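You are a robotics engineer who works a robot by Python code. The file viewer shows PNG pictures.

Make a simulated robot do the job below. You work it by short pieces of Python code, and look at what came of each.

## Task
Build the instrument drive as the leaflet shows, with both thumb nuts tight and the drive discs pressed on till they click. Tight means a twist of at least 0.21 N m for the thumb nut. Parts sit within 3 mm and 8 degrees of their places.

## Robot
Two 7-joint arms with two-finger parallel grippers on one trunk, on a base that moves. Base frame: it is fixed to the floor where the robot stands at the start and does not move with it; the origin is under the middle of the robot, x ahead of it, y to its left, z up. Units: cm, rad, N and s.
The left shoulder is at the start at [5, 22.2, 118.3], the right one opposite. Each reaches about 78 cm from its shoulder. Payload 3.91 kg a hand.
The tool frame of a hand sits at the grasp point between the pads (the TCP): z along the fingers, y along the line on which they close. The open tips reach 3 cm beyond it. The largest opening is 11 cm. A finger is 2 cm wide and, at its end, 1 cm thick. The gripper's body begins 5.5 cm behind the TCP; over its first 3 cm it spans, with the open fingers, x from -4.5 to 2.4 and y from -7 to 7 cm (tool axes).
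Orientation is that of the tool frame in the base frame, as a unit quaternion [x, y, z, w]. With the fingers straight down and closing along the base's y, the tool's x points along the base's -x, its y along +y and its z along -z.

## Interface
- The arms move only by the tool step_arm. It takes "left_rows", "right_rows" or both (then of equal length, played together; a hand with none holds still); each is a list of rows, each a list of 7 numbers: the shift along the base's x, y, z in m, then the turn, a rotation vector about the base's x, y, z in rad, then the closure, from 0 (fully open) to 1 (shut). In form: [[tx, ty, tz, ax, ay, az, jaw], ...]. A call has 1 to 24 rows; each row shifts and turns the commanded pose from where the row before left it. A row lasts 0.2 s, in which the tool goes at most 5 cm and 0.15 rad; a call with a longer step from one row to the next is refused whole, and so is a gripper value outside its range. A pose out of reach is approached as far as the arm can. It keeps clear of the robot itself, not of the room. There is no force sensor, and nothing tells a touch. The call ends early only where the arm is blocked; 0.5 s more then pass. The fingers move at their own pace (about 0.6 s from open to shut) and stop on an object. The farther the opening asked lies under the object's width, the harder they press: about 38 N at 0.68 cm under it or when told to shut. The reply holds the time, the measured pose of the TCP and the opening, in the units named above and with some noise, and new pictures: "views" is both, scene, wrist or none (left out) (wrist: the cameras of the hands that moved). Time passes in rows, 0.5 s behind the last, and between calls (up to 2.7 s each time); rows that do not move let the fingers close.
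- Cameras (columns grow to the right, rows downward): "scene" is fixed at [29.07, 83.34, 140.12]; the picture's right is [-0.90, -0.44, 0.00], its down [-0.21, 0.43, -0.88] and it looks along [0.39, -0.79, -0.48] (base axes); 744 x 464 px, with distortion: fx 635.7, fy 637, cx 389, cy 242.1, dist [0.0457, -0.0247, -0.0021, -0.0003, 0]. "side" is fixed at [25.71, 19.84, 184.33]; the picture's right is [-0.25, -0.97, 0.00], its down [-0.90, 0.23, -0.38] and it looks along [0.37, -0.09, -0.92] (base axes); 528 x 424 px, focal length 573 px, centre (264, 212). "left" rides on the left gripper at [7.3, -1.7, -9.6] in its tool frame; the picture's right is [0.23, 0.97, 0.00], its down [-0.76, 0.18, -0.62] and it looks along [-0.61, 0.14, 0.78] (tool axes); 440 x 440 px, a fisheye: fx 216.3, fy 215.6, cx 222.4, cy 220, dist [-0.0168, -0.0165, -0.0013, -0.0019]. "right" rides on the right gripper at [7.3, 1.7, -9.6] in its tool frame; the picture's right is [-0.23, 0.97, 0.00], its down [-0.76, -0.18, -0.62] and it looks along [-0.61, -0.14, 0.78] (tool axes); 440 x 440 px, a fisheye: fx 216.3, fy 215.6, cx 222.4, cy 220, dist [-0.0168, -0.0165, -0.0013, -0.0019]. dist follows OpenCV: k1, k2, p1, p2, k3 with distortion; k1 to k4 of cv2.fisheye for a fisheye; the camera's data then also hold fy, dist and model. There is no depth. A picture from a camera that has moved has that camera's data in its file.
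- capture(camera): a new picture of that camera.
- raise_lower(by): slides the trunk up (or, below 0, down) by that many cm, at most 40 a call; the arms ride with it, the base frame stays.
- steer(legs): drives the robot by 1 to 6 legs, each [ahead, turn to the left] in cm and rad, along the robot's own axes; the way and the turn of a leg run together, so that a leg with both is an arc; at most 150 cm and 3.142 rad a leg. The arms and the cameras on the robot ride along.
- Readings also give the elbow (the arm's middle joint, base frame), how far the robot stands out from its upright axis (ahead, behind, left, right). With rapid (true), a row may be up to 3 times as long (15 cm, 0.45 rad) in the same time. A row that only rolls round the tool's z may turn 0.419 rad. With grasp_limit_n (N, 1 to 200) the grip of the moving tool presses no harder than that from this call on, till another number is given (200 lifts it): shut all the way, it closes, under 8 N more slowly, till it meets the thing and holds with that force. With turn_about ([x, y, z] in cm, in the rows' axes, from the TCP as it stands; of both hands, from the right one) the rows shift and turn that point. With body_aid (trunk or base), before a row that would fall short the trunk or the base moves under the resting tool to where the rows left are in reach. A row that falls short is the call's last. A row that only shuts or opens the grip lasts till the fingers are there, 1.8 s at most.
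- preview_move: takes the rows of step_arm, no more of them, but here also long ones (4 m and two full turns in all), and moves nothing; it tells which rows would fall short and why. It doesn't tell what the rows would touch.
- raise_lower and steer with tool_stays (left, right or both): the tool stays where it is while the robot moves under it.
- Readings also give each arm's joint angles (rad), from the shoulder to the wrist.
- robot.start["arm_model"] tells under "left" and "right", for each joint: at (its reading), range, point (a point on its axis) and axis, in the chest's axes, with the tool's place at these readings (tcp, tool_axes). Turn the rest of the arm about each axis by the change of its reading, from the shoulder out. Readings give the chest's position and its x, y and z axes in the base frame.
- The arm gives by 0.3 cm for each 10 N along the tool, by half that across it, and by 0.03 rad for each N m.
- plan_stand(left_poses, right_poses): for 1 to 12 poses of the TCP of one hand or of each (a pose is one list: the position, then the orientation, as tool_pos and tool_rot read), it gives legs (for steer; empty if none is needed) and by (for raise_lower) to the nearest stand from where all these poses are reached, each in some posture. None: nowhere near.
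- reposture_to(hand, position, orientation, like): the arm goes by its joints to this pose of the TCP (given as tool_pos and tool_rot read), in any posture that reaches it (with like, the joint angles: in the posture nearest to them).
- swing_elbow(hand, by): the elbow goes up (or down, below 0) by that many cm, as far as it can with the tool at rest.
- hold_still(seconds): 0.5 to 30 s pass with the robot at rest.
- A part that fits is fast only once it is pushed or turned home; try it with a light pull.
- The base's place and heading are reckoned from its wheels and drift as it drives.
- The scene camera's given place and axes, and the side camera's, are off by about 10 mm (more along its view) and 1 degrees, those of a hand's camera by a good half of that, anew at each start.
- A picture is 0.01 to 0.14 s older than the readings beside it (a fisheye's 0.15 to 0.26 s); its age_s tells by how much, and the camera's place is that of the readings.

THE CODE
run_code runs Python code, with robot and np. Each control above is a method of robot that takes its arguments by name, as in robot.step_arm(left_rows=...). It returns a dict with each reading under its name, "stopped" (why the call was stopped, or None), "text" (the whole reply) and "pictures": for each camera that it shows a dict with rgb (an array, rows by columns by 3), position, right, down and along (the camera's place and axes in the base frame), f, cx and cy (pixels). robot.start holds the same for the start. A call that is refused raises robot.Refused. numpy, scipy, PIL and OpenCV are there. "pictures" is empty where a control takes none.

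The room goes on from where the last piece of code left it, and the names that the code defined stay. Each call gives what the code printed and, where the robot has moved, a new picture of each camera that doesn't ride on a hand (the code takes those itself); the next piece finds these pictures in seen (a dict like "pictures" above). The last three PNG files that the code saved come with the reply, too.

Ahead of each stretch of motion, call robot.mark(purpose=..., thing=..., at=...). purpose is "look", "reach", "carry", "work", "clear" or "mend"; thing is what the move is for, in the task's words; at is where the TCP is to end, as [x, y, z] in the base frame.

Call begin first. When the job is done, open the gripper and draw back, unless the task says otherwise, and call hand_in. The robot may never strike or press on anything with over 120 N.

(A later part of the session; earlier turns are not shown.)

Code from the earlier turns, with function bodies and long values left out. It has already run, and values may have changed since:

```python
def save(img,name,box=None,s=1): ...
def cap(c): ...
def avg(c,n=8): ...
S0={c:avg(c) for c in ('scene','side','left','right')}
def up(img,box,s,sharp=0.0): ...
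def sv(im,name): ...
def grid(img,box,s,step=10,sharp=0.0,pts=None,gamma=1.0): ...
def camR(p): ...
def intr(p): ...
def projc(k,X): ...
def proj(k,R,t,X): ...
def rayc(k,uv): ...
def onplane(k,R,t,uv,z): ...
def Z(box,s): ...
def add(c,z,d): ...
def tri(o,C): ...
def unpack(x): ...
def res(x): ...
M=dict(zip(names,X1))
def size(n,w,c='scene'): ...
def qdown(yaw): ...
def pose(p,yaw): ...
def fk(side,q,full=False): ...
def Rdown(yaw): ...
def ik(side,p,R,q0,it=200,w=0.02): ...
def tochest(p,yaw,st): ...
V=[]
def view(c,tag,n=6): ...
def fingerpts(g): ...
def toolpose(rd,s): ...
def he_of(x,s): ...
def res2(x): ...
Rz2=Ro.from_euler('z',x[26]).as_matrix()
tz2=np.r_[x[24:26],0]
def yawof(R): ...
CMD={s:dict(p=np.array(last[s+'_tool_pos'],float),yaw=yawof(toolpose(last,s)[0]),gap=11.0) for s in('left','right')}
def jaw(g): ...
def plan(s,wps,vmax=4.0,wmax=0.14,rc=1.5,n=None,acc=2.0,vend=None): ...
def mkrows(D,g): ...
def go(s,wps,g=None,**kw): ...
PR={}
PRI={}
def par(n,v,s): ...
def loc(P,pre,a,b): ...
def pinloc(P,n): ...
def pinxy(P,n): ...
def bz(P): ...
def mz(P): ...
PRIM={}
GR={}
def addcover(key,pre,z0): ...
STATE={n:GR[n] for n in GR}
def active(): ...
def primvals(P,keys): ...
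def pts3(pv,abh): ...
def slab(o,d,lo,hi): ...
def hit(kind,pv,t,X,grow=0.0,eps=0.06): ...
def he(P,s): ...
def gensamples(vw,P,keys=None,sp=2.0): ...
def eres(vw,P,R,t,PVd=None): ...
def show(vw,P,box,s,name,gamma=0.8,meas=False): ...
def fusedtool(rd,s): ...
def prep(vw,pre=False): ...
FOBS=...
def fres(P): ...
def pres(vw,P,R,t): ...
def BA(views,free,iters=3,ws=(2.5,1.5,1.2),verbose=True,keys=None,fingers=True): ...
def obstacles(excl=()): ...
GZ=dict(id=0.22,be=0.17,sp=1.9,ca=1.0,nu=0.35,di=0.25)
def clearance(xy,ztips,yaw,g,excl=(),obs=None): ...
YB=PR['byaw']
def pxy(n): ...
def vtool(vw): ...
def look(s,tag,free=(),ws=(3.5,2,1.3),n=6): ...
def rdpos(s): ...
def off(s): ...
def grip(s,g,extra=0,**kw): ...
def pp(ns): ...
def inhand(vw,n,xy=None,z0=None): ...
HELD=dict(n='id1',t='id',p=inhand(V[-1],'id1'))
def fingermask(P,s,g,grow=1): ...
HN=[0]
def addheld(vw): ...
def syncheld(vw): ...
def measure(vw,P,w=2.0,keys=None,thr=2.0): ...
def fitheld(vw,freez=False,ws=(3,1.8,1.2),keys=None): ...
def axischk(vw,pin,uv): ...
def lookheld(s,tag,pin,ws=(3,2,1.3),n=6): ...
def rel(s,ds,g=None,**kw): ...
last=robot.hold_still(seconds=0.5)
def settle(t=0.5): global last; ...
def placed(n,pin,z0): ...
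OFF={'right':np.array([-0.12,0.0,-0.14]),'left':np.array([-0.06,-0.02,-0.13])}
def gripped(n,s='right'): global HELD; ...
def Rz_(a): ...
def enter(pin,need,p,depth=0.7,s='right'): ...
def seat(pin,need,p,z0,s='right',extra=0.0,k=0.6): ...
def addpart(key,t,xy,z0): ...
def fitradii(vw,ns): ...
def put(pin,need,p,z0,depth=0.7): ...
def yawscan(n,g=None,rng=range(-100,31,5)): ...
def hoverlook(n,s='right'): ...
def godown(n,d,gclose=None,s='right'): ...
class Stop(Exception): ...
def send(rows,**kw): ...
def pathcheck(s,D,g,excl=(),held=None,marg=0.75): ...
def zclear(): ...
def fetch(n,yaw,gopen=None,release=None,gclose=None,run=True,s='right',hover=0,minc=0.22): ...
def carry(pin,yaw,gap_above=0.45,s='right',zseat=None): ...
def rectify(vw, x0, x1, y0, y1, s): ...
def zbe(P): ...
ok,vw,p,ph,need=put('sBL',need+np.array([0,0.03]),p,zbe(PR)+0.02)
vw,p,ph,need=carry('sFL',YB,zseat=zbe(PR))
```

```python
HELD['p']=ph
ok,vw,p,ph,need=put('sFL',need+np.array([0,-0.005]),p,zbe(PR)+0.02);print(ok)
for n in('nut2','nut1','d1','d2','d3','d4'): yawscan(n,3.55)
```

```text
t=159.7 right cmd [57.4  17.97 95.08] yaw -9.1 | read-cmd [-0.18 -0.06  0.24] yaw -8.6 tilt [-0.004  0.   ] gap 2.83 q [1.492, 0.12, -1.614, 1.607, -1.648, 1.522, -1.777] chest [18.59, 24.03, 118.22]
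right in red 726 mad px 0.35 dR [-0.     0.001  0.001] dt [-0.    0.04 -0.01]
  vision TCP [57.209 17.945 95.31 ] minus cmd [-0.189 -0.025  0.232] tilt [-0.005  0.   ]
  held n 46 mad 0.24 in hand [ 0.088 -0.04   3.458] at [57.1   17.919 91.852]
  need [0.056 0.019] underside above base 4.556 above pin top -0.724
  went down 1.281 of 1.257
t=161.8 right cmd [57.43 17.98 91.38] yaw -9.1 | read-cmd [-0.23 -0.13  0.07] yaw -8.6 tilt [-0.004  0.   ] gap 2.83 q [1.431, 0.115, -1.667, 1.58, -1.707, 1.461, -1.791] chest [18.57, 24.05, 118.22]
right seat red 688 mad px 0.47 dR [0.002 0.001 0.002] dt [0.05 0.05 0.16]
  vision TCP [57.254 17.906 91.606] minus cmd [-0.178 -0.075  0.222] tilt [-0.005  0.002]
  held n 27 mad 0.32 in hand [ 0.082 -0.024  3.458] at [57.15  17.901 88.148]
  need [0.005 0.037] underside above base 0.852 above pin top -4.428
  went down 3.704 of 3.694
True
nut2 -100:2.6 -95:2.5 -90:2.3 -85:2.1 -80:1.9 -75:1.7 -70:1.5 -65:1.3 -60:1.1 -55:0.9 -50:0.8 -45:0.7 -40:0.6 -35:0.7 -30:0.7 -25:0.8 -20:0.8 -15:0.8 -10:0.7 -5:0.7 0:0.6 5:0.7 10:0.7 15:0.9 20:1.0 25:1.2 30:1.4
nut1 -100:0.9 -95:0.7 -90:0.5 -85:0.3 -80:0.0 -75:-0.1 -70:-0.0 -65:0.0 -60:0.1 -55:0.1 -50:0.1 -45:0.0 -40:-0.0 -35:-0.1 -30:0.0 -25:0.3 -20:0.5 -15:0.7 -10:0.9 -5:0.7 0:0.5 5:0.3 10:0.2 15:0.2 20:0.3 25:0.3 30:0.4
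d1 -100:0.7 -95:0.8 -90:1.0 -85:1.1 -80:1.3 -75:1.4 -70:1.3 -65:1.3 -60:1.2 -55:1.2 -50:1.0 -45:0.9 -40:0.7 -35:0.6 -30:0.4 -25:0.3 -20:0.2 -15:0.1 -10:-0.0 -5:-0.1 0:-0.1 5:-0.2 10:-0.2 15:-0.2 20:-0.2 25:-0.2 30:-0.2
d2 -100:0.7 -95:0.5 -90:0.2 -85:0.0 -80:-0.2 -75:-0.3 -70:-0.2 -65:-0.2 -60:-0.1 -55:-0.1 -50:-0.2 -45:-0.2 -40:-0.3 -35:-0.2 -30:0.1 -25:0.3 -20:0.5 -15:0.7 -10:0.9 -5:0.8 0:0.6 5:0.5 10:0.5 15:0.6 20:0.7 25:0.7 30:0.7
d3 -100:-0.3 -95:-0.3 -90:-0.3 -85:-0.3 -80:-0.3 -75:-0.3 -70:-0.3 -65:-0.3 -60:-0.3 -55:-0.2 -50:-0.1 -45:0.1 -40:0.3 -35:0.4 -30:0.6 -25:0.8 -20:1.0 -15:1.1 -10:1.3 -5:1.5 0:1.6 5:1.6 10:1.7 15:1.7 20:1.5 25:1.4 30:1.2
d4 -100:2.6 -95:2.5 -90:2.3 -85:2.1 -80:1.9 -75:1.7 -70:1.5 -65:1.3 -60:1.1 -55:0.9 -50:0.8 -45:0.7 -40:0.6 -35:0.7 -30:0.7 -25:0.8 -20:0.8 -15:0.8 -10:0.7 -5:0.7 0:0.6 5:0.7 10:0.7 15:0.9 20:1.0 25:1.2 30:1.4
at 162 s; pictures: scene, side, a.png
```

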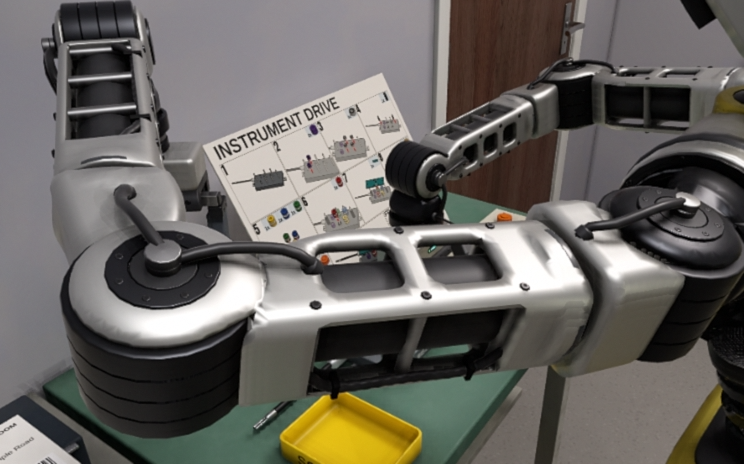

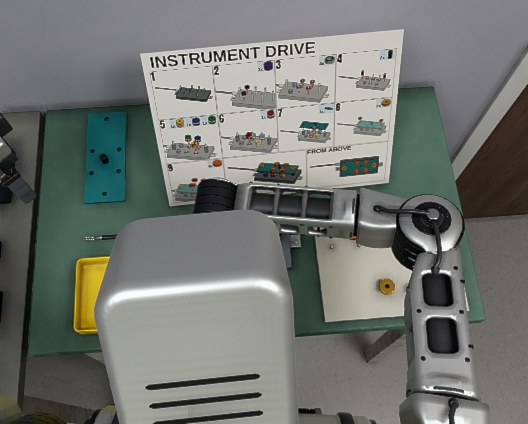

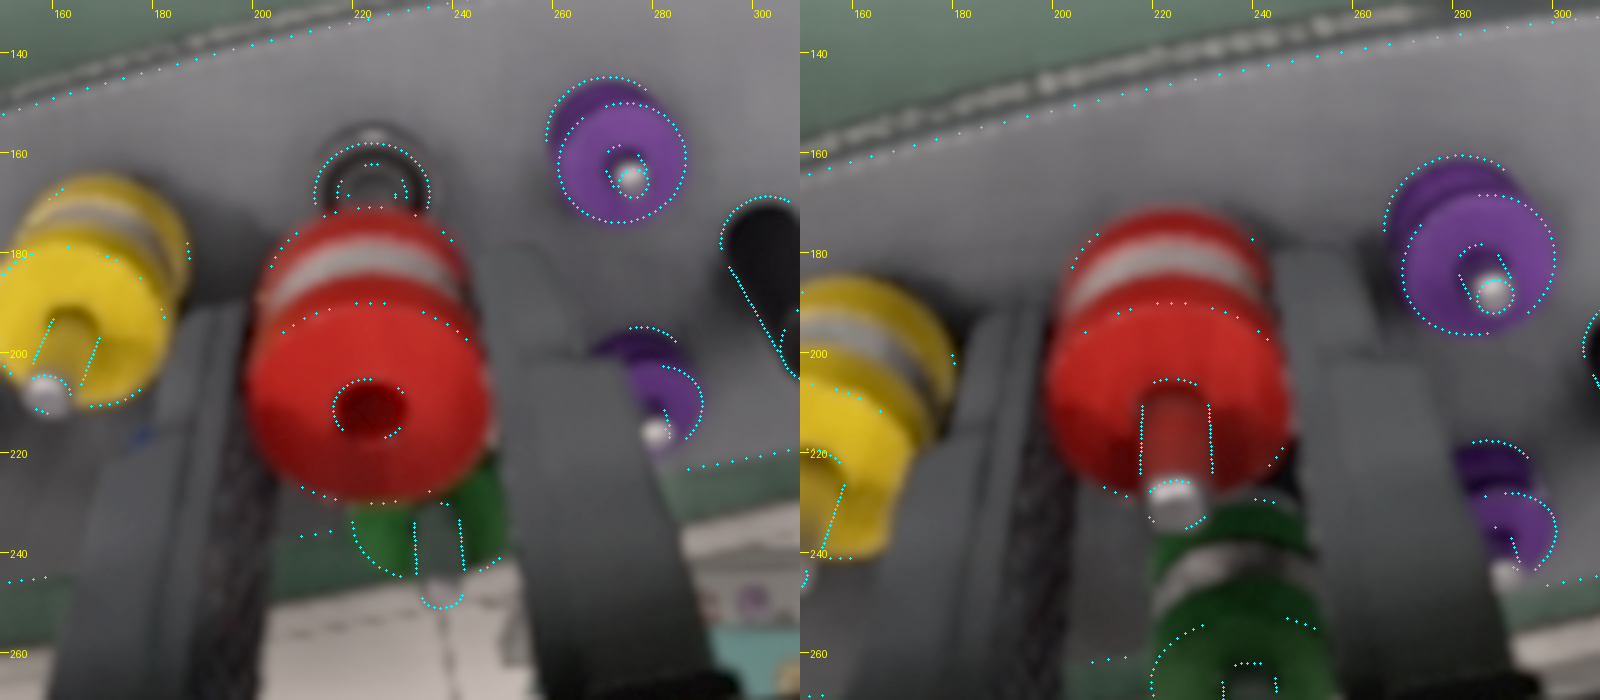

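```python
placed('red','sFL',zbe);OFF['right']=np.array([-0.12,0.0,0.1])
GZ['nu']=0.45
DR=fetch('nut2',np.radians(-12),release=3.6,gopen=3.5,hover=3.0,run=False)
kxy=np.array(loc(PR,'c',0,PR['ku']));zk=PR['tz']+PR['ch']+0.25+PR['ztip'];YC=PR['cyaw'];print(kxy,zk,np.degrees(YC))
OFF['left']=np.array([0.0,0.15,-0.15])
tg=np.r_[kxy,zk+3.0]-OFF['left']
DL=plan('left',[((tg[0],tg[1],tg[2]+4),YC),(tg,YC)],rc=2.5,n=len(DR),acc=2.5)
zz=CMD['right']['p'][2]+np.cumsum(DR[:,2])
rows=dict(right=mkrows(DR,3.6),left=mkrows(DL,2.4))
print(np.linalg.norm(DL[:,:3],axis=1).max(),np.abs(DL[:,3]).max(),robot.preview_move(left_rows=rows['left'],right_rows=rows['right'])['text'])
robot.mark(purpose="clear",thing="red capstan",at=[57.2,17.9,98.9]);grip('right',3.6)
robot.mark(purpose="reach",thing="cover plate's knob (right hand goes on toward the thumb nut)",at=[float(kxy[0]),float(kxy[1]),float(zk)])
send(rows);settle()
vl=look('left','pre cover');vr=look('right','pre nut2')
show(vl,PR,(40,60,400,320),4,'a.png',gamma=0.7);show(vr,PR,(120,100,440,280),4,'b.png',gamma=0.7);
```

```text
rows 13 exit (0.1, 'Pyellow', array([57.25, 17.91, 91.62, -0.16,  3.6 ])) entry (9, None, None)
[81.904 36.464] 88.6528843107389 -99.09501605007266
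2.2602736737803975 0.07159506731337917 every row is in reach
t=163.0 right cmd [57.43 17.98 91.38] yaw -9.1 | read-cmd [-0.17 -0.15  0.19] yaw -9.2 tilt [-0.002  0.002] gap 3.65 q [1.431, 0.115, -1.667, 1.58, -1.709, 1.461, -1.782] chest [18.59, 24.03, 118.22]
t=166.1 right cmd [45.41 -8.56 91.91] yaw -12.0 | read-cmd [-0.34 -0.17 -0.02] yaw -11.6 tilt [ 0.002 -0.002] gap 3.65 q [1.374, 1.129, -1.639, 2.185, -1.787, 1.419, -2.138] chest [18.43, 24.08, 118.66]
t=166.1 left cmd [81.9  36.31 91.8 ] yaw -99.1 | read-cmd [-0.1   0.28 -0.34] yaw -98.9 tilt [0.002 0.004] gap 2.42 q [1.415, 0.613, -1.567, 0.977, 1.51, -1.429, -1.08] chest [18.43, 24.08, 118.66]
left pre cover 299 mad px 0.20 dR [ 0.001  0.001 -0.005] dt [-0.03  0.    0.05]
  vision TCP [81.766 36.592 91.542] minus cmd [-0.138  0.277 -0.261] tips-cmd xy [-0.139  0.284] tilt [-0.     0.003] yaw -99.19
right pre nut2 431 mad px 0.25 dR [ 0.002  0.    -0.001] dt [0.12 0.06 0.05]
  vision TCP [45.197 -8.653 91.981] minus cmd [-0.209 -0.094  0.07 ] tips-cmd xy [-0.206 -0.095] tilt [ 0.002 -0.001] yaw -11.66
at 167 s; pictures: scene, side, a.png, b.png
```

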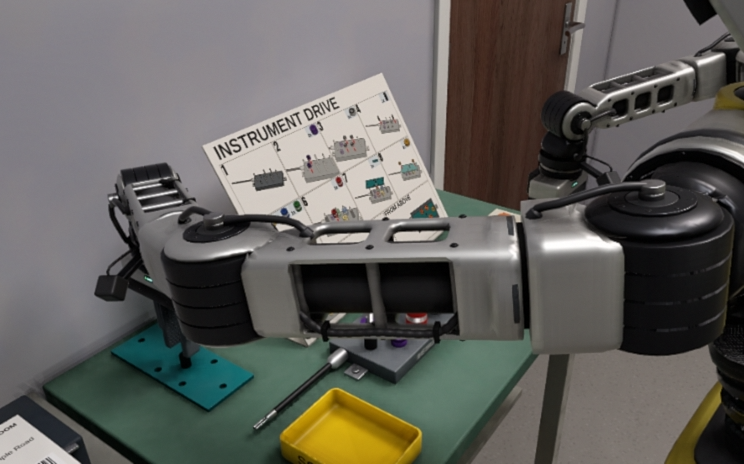

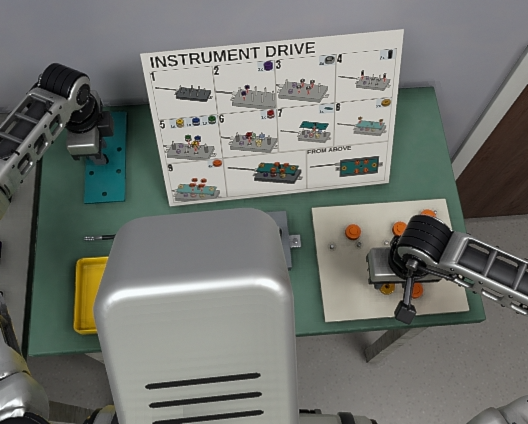

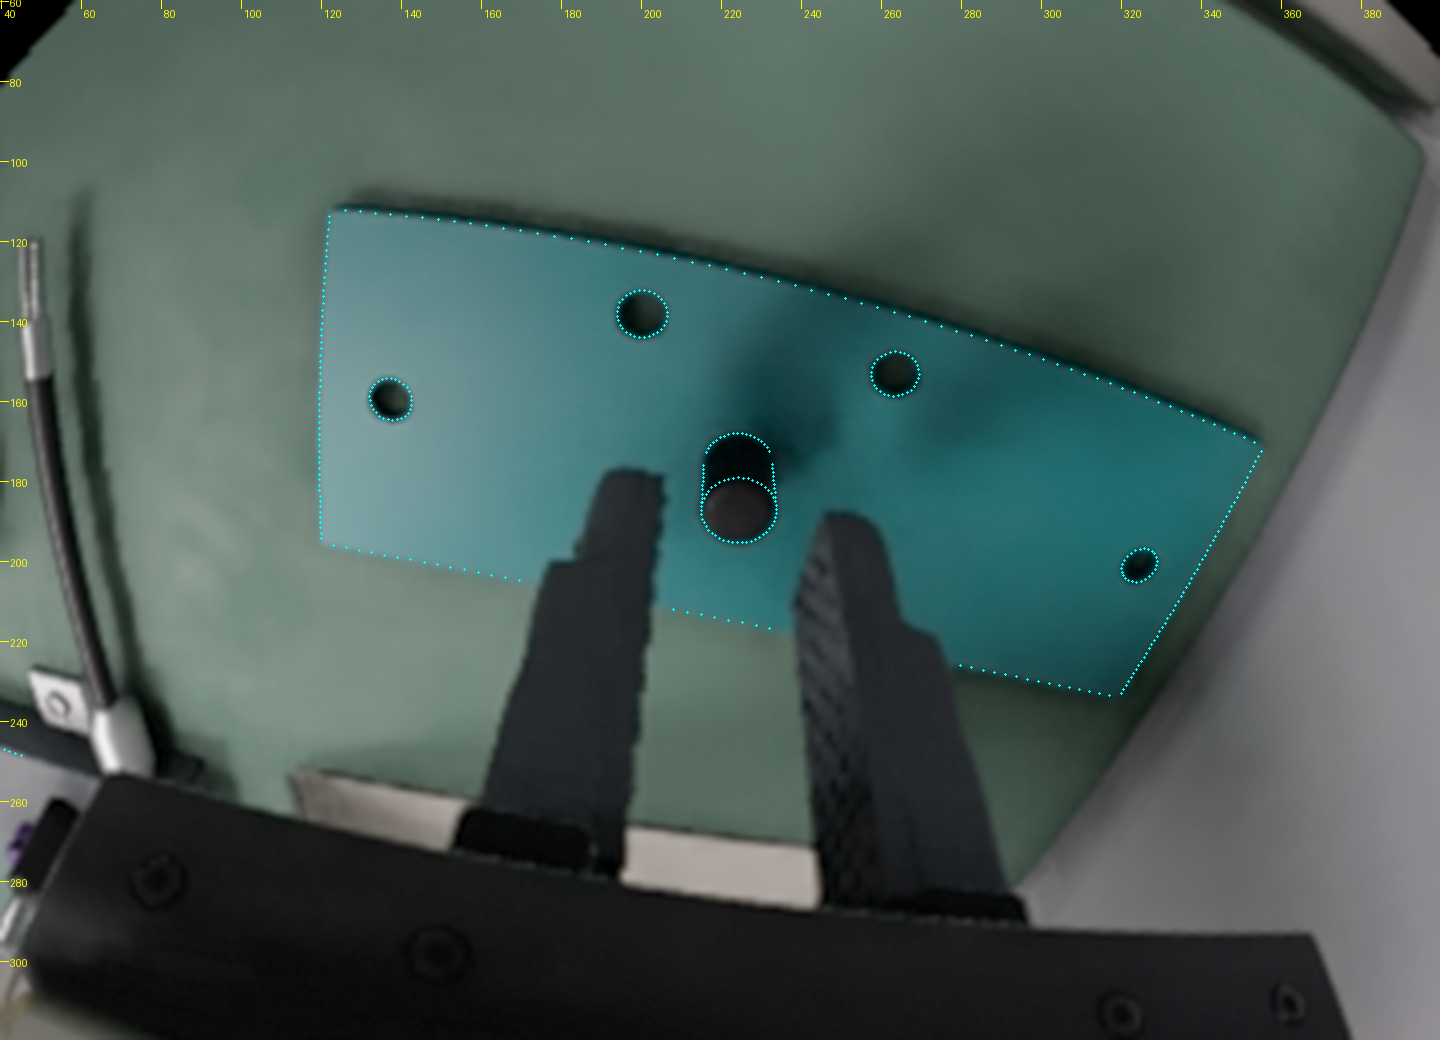

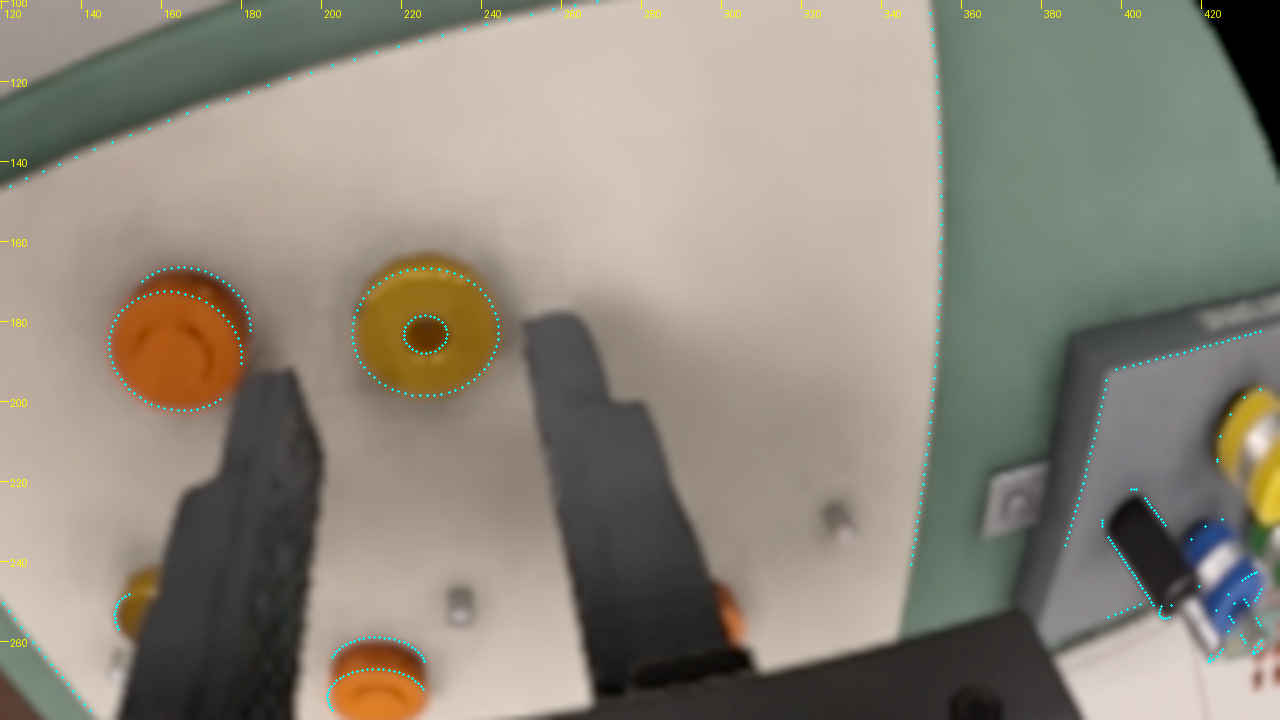

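```python
FOBS['left']+=[(2.42,1,-1,206,178.3),(2.42,1,1,246.2,187.3),(2.42,-1,1,237.8,209.5)]
LV=[S0['scene'],S0['side'],S0['left']]+[q for q in V if q['cam']=='left']
LF=[f'he_left{i}' for i in range(6)]+['cx','cy','cyaw','chx','chy','ch','crh','ku','kr','kh','bias_left']
SD,Cov=BA(LV,LF,ws=(1.5,1.2));pp(LF);print(fres(PR)[-14:]*0.5)
Rt,tt=vtool(vl);kxy=np.array(loc(PR,'c',0,PR['ku']));zk=PR['tz']+PR['ch']+0.3+PR['ztip']
d=np.r_[kxy,zk]-(tt+np.r_[Rt[:2,2]*2,0]);dyaw=PR['cyaw']-yawof(Rt);print(d,dyaw)
```

```text
scene start 1140 mad px 0.24 dR [-0.002  0.002  0.005] dt [-0.57  0.21 -0.1 ]
side start 1059 mad px 0.20 dR [0.004 0.006 0.006] dt [ 0.21 -0.48  0.46]
left start 466 mad px 0.25 dR [-0.001  0.007 -0.002] dt [ 0.24 -0.07  0.21]
left stand 716 mad px 0.23 dR [ 0.002  0.    -0.002] dt [ 0.07  0.07 -0.08]
left park 428 mad px 0.24 dR [-0.003  0.002  0.009] dt [-0.02 -0.02  0.06]
left pre cover 301 mad px 0.14 dR [-0.001  0.    -0.003] dt [ 0.03 -0.01  0.03]
he_left0=-0.003(0.002) he_left1=0.008(0.002) he_left2=-0.007(0.002) he_left3=-0.044(0.031) he_left4=-0.118(0.030) he_left5=0.305(0.035) cx=83.130(0.025) cy=36.244(0.021) cyaw=-1.729(0.001) chx=3.761(0.006) chy=9.743(0.012) ch=0.401(0.028) crh=0.462(0.005) ku=-1.205(0.012) kr=0.675(0.008) kh=1.864(0.026) bias_left=-0.134(0.019)
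[-0.278 -0.245  0.288 -0.513  0.576  0.861 -0.025 -0.466  0.669  0.119 -0.784 -0.578 -0.621  0.64 ]
[ 0.114 -0.145 -2.82 ] 0.0002193803241012926
at 167 s; pictures: none, as the robot has not moved
```

```python
robot.mark(purpose="reach",thing="cover plate's knob",at=[float(kxy[0]),float(kxy[1]),float(zk)])
rows=mkrows([np.r_[d[0],d[1],0.25*d[2],0],[0,0,0.45*d[2],0],[0,0,0.3*d[2],0],[0,0,0,0]],2.4)+[[0,0,0,0,0,0,jaw(0.6)]]
send({'left':rows});settle()
vl=view('left','grip cover');prep(vl);vl['cmd']=CMD['left']['p'].copy()
BA([vl],[],ws=(3,2,1.3),fingers=False)
Rt,tt=vtool(vl)
Rcv=Rz_(PR['cyaw']);pcv=np.array([PR['cx'],PR['cy'],PR['tz']])
CH=dict(R=Rt.T@Rcv,p=Rt.T@(pcv-tt));print(CH,Rt.T@(np.r_[kxy,PR['tz']]-tt))
show(vl,PR,(40,60,400,320),4,'a.png',gamma=0.7)
L_={k:Rz2@M[k]+tz2 for k in('lTL','lTR','lBL','lBR')}
a_,b_=np.meshgrid(np.linspace(0,1,85),np.linspace(0,1,60))
LEAF=((1-b_[...,None])*((1-a_[...,None])*L_['lTL']+a_[...,None]*L_['lTR'])+b_[...,None]*((1-a_[...,None])*L_['lBL']+a_[...,None]*L_['lBR'])).reshape(-1,3)
def boxdist(X,lo,hi): return np.linalg.norm(np.maximum(np.maximum(lo-X,X-hi),0),axis=1).min()
def leafdist(p,yaw,cover=False):
    X=(LEAF-p)@Rdown(yaw)
    r=[boxdist(X,np.array([-4.5,-7,-12]),np.array([3,7,-5.5])),boxdist(X,np.array([-6,-6,-27]),np.array([6,6,-10])),boxdist(X,np.array([0,-5,-15]),np.array([11,5,-7])),boxdist(X,np.array([-1,-3,-6]),np.array([1,3,3]))]
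    if cover: r.append(boxdist(X,np.array([-3.8,-8.6,2.8]),np.array([3.8,11,3.5])))
    return np.round(r,1)
pk=np.array(loc(PR,'b',PR['pv0'],PR['ku']+PR['pu0']));hz=CH['p'][2];OFF['left']=tt-CMD['left']['p'];print(OFF['left'])
p0=CMD['left']['p'].copy();zc=bz(PR)+PR['h_st']+2.2+hz;zh=bz(PR)+PR['h_st']+0.6+hz
wps=[((p0[0],p0[1],zc-5),YC),((71,35.5,zc),YC+0.55),((61.5,27,zc),YB-0.25),(np.r_[pk,zc]-OFF['left'],YB),(np.r_[pk,zh]-OFF['left'],YB)]
DC=plan('left',wps,rc=3.0,vmax=2.8,wmax=0.11,acc=3);Q=np.r_[p0,CMD['left']['yaw']]+np.cumsum(DC,0)
for q in Q: print(q.round(2),leafdist(q[:3],q[3],True))
print(robot.preview_move(left_rows=mkrows(DC,0.6))['text'])
```

```text
t=168.0 left cmd [82.02 36.17 88.98] yaw -99.1 | read-cmd [-0.01  0.31 -0.11] yaw -98.9 tilt [0.    0.003] gap 1.31 q [1.367, 0.585, -1.564, 0.925, 1.496, -1.386, -1.103] chest [18.43, 24.08, 118.66]
left grip cover 289 mad px 0.14 dR [-0.001  0.001 -0.004] dt [-0.07  0.02  0.03]
{'R': array([[-1.   ,  0.001,  0.002],
       [ 0.001,  1.   , -0.001],
       [-0.002, -0.001, -1.   ]]), 'p': array([-0.074,  1.218,  3.549])} [-0.075  0.013  3.55 ]
[-0.077  0.332 -0.085]
[82.02 36.17 89.82 -1.73] [ 7.3  5.6 11.7 11.   8.3]
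[82.01 36.17 91.55 -1.73] [ 7.2  5.6 11.7 10.9  8.2]
[81.03 36.11 93.9  -1.68] [ 7.   5.5 11.5 10.5  7.6]
[78.98 35.98 95.23 -1.58] [ 6.6  5.5 11.2  9.8  6.8]
[76.89 35.86 96.17 -1.47] [ 6.7  5.8 11.3  9.2  6.3]
[74.8  35.73 97.12 -1.37] [ 7.1  6.5 11.8  9.   6.2]
[72.76 35.55 98.02 -1.26] [ 7.8  7.4 12.6  9.3  6.4]
[71.01 34.99 98.56 -1.16] [ 8.3  8.2 13.1  9.3  6.5]
[69.51 34.1  98.81 -1.06] [ 8.6  8.7 13.4  9.2  6.4]
[68.2  32.99 98.85 -0.95] [ 8.8  9.  13.5  8.9  6.2]
[66.91 31.84 98.85 -0.85] [ 9.   9.5 13.8  8.9  6.1]
[65.63 30.69 98.85 -0.74] [ 9.5 10.  14.2  9.   6.3]
[64.34 29.54 98.85 -0.64] [10.1 10.8 14.8  9.4  6.7]
[63.07 28.33 98.85 -0.54] [10.9 11.6 15.5 10.   7.3]
[61.84 26.59 98.85 -0.43] [11.5 12.4 16.2 10.5  7.8]
[61.   24.09 98.87 -0.35] [11.8 12.7 16.5 10.9  8. ]
[60.55 21.48 98.88 -0.29] [11.9 13.  16.7 11.2  8. ]
[60.11 18.86 98.9  -0.24] [12.2 13.3 17.1 11.4  8.1]
[59.67 16.29 98.85 -0.19] [12.6 13.6 17.4 11.6  8.5]
[59.42 14.84 98.17 -0.16] [12.5 13.5 17.2 11.4  8.5]
[59.42 14.83 97.33 -0.16] [12.1 13.1 16.8 11.   8.1]
every row is in reach
at 169 s; pictures: scene, side, a.png
```

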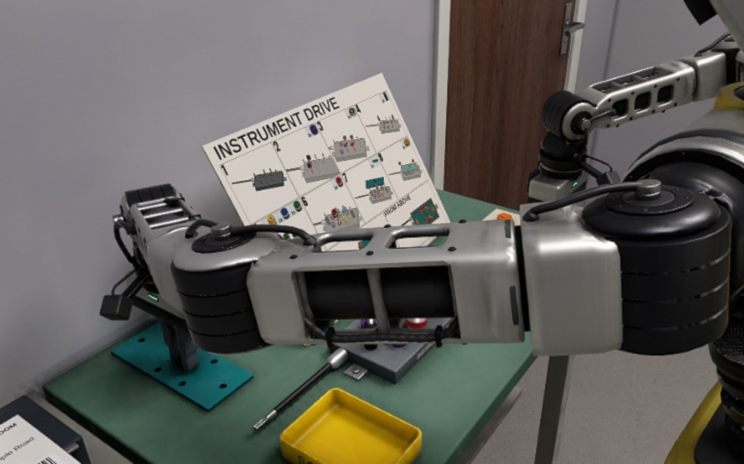

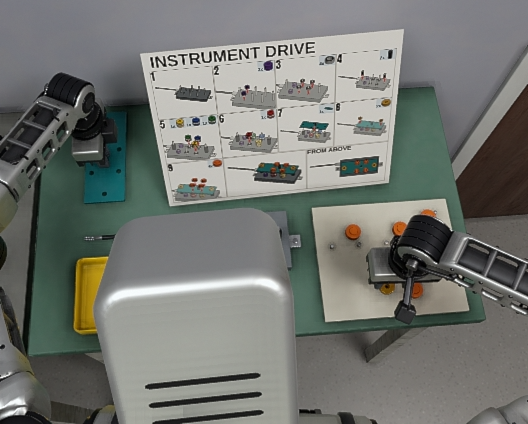

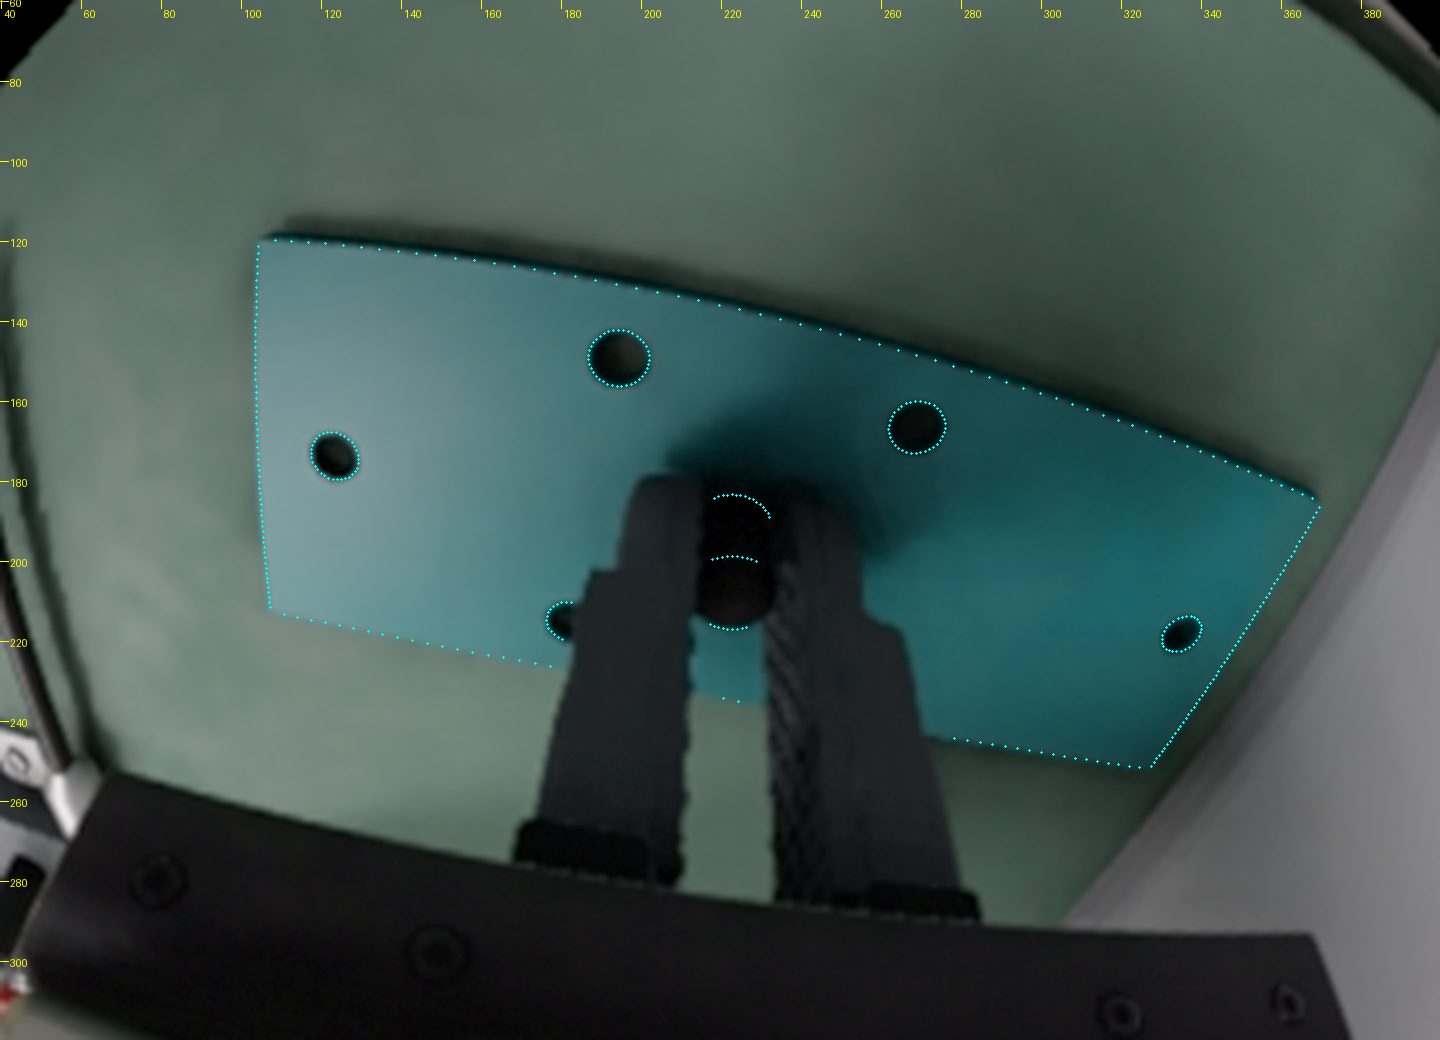

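```python
OFF['left']=np.array([-0.06,0.22,-0.08]);zh=bz(PR)+PR['h_st']+1.0+hz;zc=zh+1.6
tg=np.r_[pk-(Rdown(YB)@np.array([-0.075,0.013,0]))[:2],zh]-OFF['left']
wps=[((p0[0],p0[1],zc-5),YC),((71,35.5,zc),YC+0.55),((61.5,27,zc),YB-0.25),((tg[0],tg[1],zc),YB),(tg,YB)]
DC=plan('left',wps,rc=3.0,vmax=2.8,wmax=0.11,acc=3)
robot.mark(purpose="carry",thing="cover plate onto the studs and shafts",at=[float(tg[0]),float(tg[1]),float(bz(PR)+PR['h_sp']+hz)])
send({'left':mkrows(DC,0.6)});settle(0.7)
del STATE['cover']
vl=view('left','hov cover');prep(vl);vl['cmd']=CMD['left']['p'].copy()
vr=view('right','side cover');prep(vr)
show(vl,PR,(0,40,440,320),3.4,'a.png',gamma=0.7);sv(grid(vr['f32'],(330,170,440,290),8,gamma=0.7),'b.png')
```

```text
t=173.3 left cmd [59.32 14.95 97.73] yaw -9.1 | read-cmd [ 0.03  0.16 -0.14] yaw -8.8 tilt [-0.004  0.   ] gap 1.31 q [1.534, 0.342, -1.588, 1.698, 1.538, -1.545, 1.482] chest [18.58, 23.96, 118.46]
at 174 s; pictures: scene, side, a.png, b.png
```

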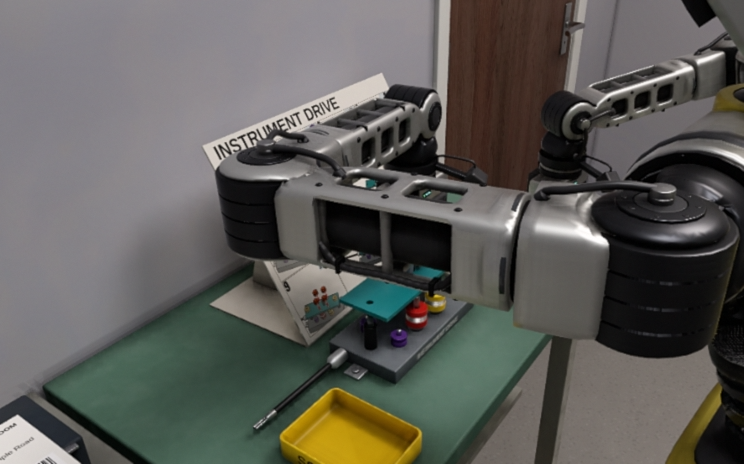

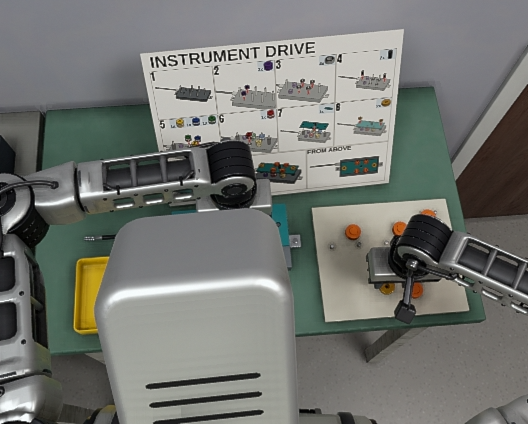

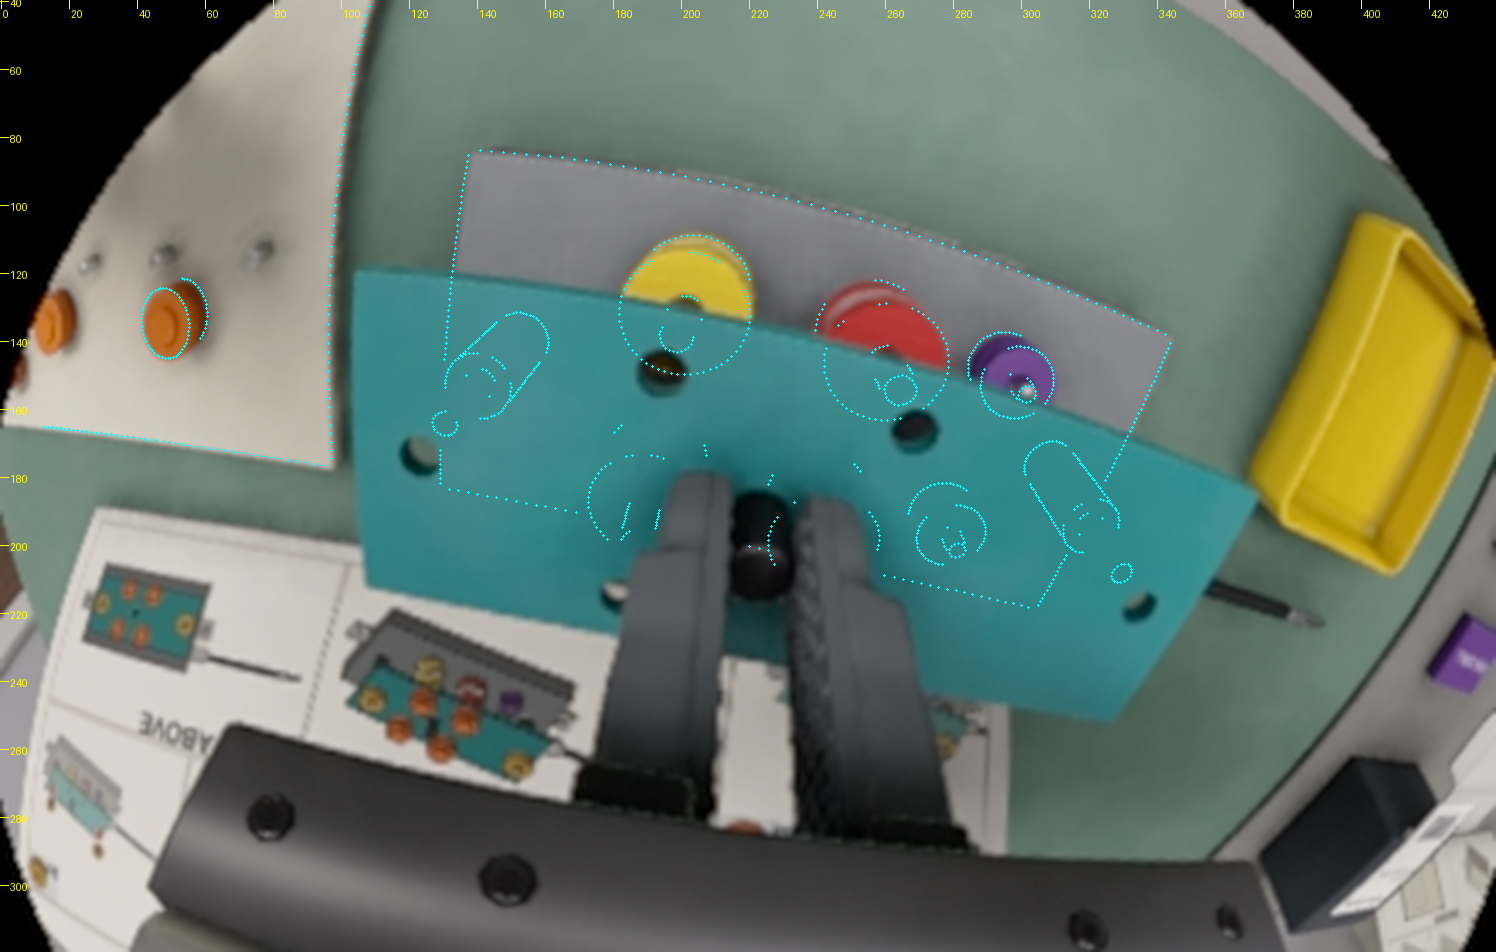

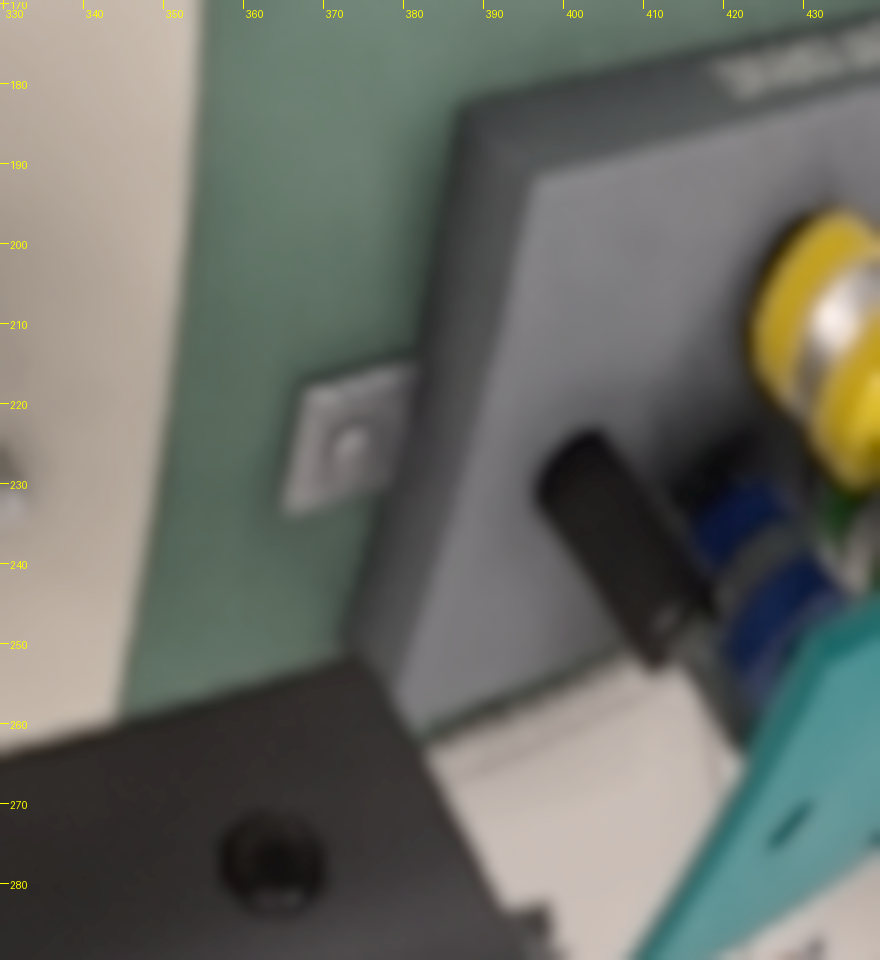

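```python
PLD=[k for k in PR if k[0]=='P' and k[-2:] in('dx','dy')]
RV=[q for q in V if q['cam']=='right' and q['tag'].split()[0] in('hov','in','free') and 'cover' not in q['tag']][-14:]
SD,Cov=BA(RV,PLD,ws=(1.5,1.2),verbose=False,fingers=False);pp(PLD)
for n in PLD:
    if 'red' not in n: PRI[n]=(PR[n],0.02)
def fitcover(vl,extra=()):
    # cover relative to the camera: the picture against the cover's model where it lay
    q=dict(cam='left',tag='cov',f32=vl['f32'],mask=vl['mask'],keys=GR['cover'],sp=(0.05,0.5))
    Rt=Rz_(PR['cyaw'])@CH['R'].T;tt=np.array([PR['cx'],PR['cy'],PR['tz']])-Rt@CH['p'];Rh,th=he(PR,'left')
    q.update(Rt=Rt,tt=tt,R=Rt@Rh,t=Rt@th+tt);q['fitkeys']=[k for k in GR['cover'] if 'knob' not in k]
    BA([q],[],ws=(3,2,1.3),fingers=False)
    Rcc=q['R'].T@Rz_(PR['cyaw']);pcc=q['R'].T@(np.array([PR['cx'],PR['cy'],PR['tz']])-q['t'])
    def world(): return vl['R']@Rcc,vl['R']@pcc+vl['t']
    HN[0]+=1;k='K%03d'%HN[0];base=[a for a in vl['keys'] if a[0]!='K'];vl['fitkeys']=base
    for it in range(2):
        Rw,pw=world();par(k+'x',pw[0],.1);par(k+'y',pw[1],.1);par(k+'yaw',np.arctan2(Rw[1,0],Rw[0,0]),.1);par(k+'z',pw[2],.1)
        PRIM[k]=('box',lambda P:[P[k+'x'],P[k+'y'],P[k+'yaw'],P['chx']+0.2,P['chy']+0.2,P[k+'z'],P[k+'z']+P['ch']],'')
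        vl['keys']=base+[k]
        SD,Cov=BA([vl],['Preddx','Preddy','Pyellowdx','Pyellowdy','Pid2dx','Pid2dy'],ws=(2.5,1.5,1.2) if it==0 else (1.2,),fingers=False,verbose=it==1)
    Rw,pw=world();print('  cam sd',np.sqrt(np.diag(Cov))[-6:].round(4));out={}
    for n in('sL','sR','sFL','sBL','sFR','sBR'):
        h=pw+Rw@np.r_[pinloc(PR,n),0];out[n]=np.r_[np.array(pinxy(PR,n))-h[:2],h[2]-bz(PR)];print('  ',n,'need',out[n][:2].round(3),'underside above base %.3f'%out[n][2])
    dy=PR['byaw']-np.arctan2(Rw[1,0],Rw[0,0]);kn=pw+Rw@np.array([0,PR['ku'],0]);need=np.array(loc(PR,'b',PR['pv0'],PR['ku']+PR['pu0']))-kn[:2]
    print('  knob need',need.round(3),'dyaw %.4f'%dy,'cover normal',Rw[:2,2].round(4),'z %.3f'%(kn[2]-bz(PR)),'TCP-cmd',(vtool(vl)[1]-vl['cmd']).round(3))
    vl['cq']=q;return need,dy,Rw,kn
need,dy,Rw,kn=fitcover(vl)
im=show(vl,PR,(0,40,440,280),3.4,None,gamma=0.7);im2=show(vl['cq'],PR,(0,40,440,280),3.4,None,gamma=0.7);sv(np.maximum(im,im2),'a.png')
```

```text
Pid1dx=-0.012(0.005) Pid1dy=-0.011(0.006) Pid2dx=0.038(0.004) Pid2dy=0.012(0.004) Pbe1dx=0.046(0.008) Pbe1dy=0.013(0.007) Pbe4dx=0.057(0.011) Pbe4dy=-0.030(0.009) Pbe2dx=0.054(0.006) Pbe2dy=-0.001(0.006) Pbe3dx=0.005(0.008) Pbe3dy=-0.019(0.009) Psp2dx=0.060(0.006) Psp2dy=-0.022(0.005) Psp1dx=0.057(0.006) Psp1dy=-0.021(0.008) Pyellowdx=-0.061(0.005) Pyellowdy=-0.014(0.006) Pbluedx=-0.006(0.011) Pbluedy=-0.045(0.012) Pgreendx=0.015(0.030) Pgreendy=-0.024(0.027) Preddx=0.000(0.040) Preddy=0.000(0.040)
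left cov 258 mad px 0.15 dR [-0.002 -0.001  0.   ] dt [ 0.   -0.01 -0.03]
left hov cover 306 mad px 0.17 dR [-0.     0.002 -0.002] dt [-0.04 -0.04  0.01]
  cam sd [0.001 0.002 0.001 0.04  0.035 0.02 ]
   sL need [0.013 0.085] underside above base 6.796
   sR need [-0.033  0.092] underside above base 6.823
   sFL need [-0.005  0.095] underside above base 6.821
   sBL need [-0.008  0.081] underside above base 6.795
   sFR need [-0.019  0.097] underside above base 6.829
   sBR need [-0.021  0.083] underside above base 6.802
  knob need [-0.013  0.089] dyaw -0.0028 cover normal [0.005 0.001] z 6.812 TCP-cmd [-0.013  0.137 -0.096]
at 174 s; pictures: a.png
```

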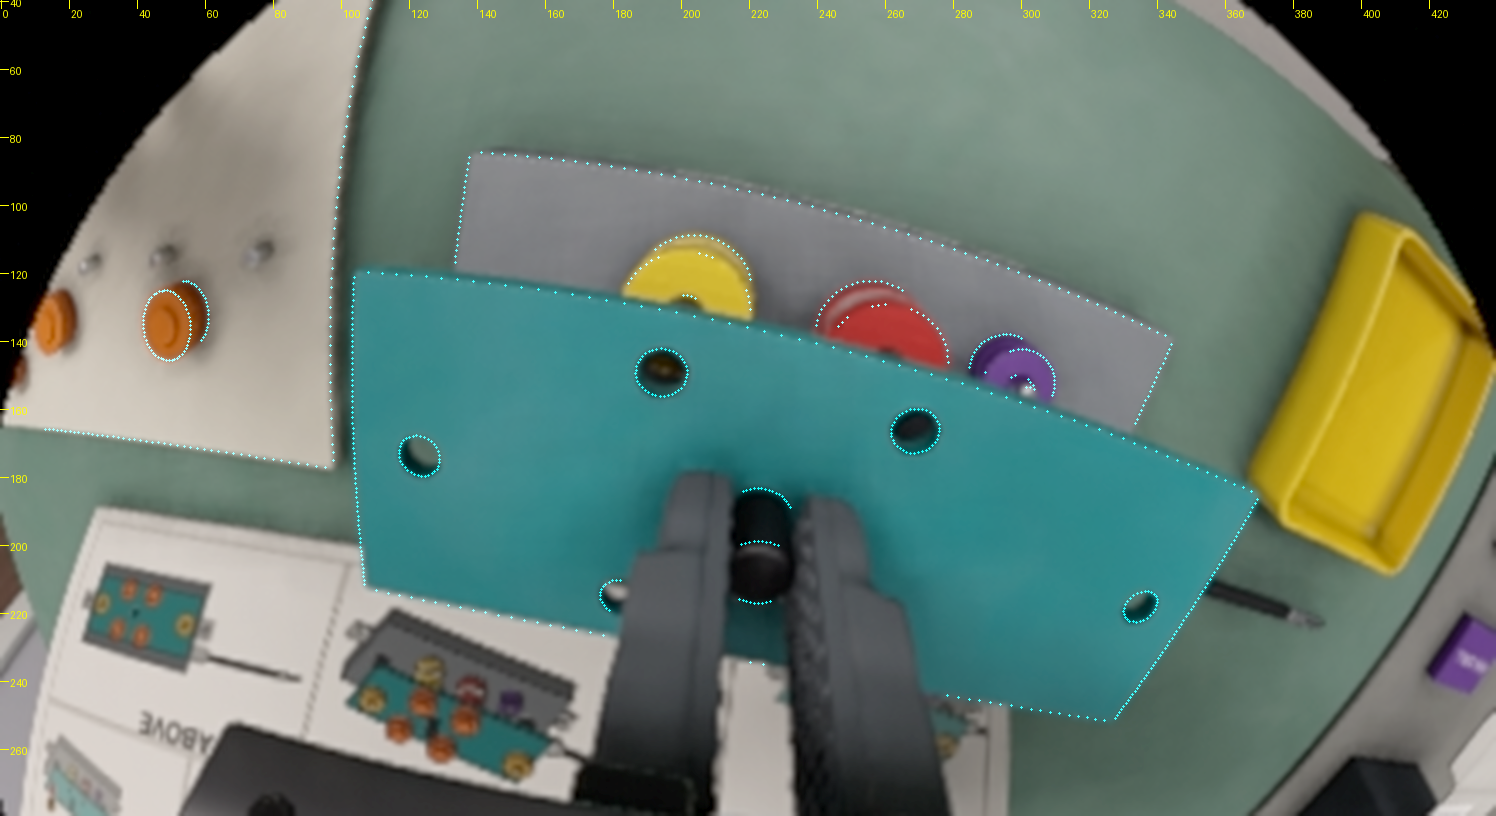

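```python
rel('left',[(-0.013,0.085,-0.4,-0.0025),(0,0,-0.35,0),(0,0,-0.2,0),(0,0,-0.2,0),(0,0,-0.25,0)]);settle()
def lookcover(tag):
    vl=view('left',tag);prep(vl);vl['cmd']=CMD['left']['p'].copy();r_=fitcover(vl)
    im=show(vl,PR,(80,80,400,280),4.6,None,gamma=0.7);im2=show(vl['cq'],PR,(80,80,400,280),4.6,None,gamma=0.7);sv(np.maximum(im,im2),'a.png');return (vl,)+r_
vl,need,dy,Rw,kn=lookcover('in cover')
```

```text
t=175.3 left cmd [59.31 15.03 96.33] yaw -9.2 | read-cmd [ 0.07  0.22 -0.1 ] yaw -8.8 tilt [-0.004 -0.002] gap 1.31 q [1.51, 0.347, -1.602, 1.7, 1.51, -1.524, 1.478] chest [18.57, 23.97, 118.46]
left cov 259 mad px 0.16 dR [-0.001 -0.003  0.001] dt [-0.   -0.01 -0.03]
left in cover 310 mad px 0.21 dR [ 0.     0.001 -0.001] dt [-0.06  0.   -0.  ]
  cam sd [0.001 0.002 0.001 0.032 0.028 0.017]
   sL need [-0.029 -0.074] underside above base 5.372
   sR need [-0.032 -0.074] underside above base 5.442
   sFL need [-0.03  -0.074] underside above base 5.405
   sBL need [-0.03  -0.075] underside above base 5.399
   sFR need [-0.031 -0.074] underside above base 5.426
   sBR need [-0.031 -0.075] underside above base 5.420
  knob need [-0.031 -0.074] dyaw -0.0002 cover normal [0.002 0.004] z 5.413 TCP-cmd [ 0.009  0.221 -0.099]
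at 176 s; pictures: scene, side, a.png
```

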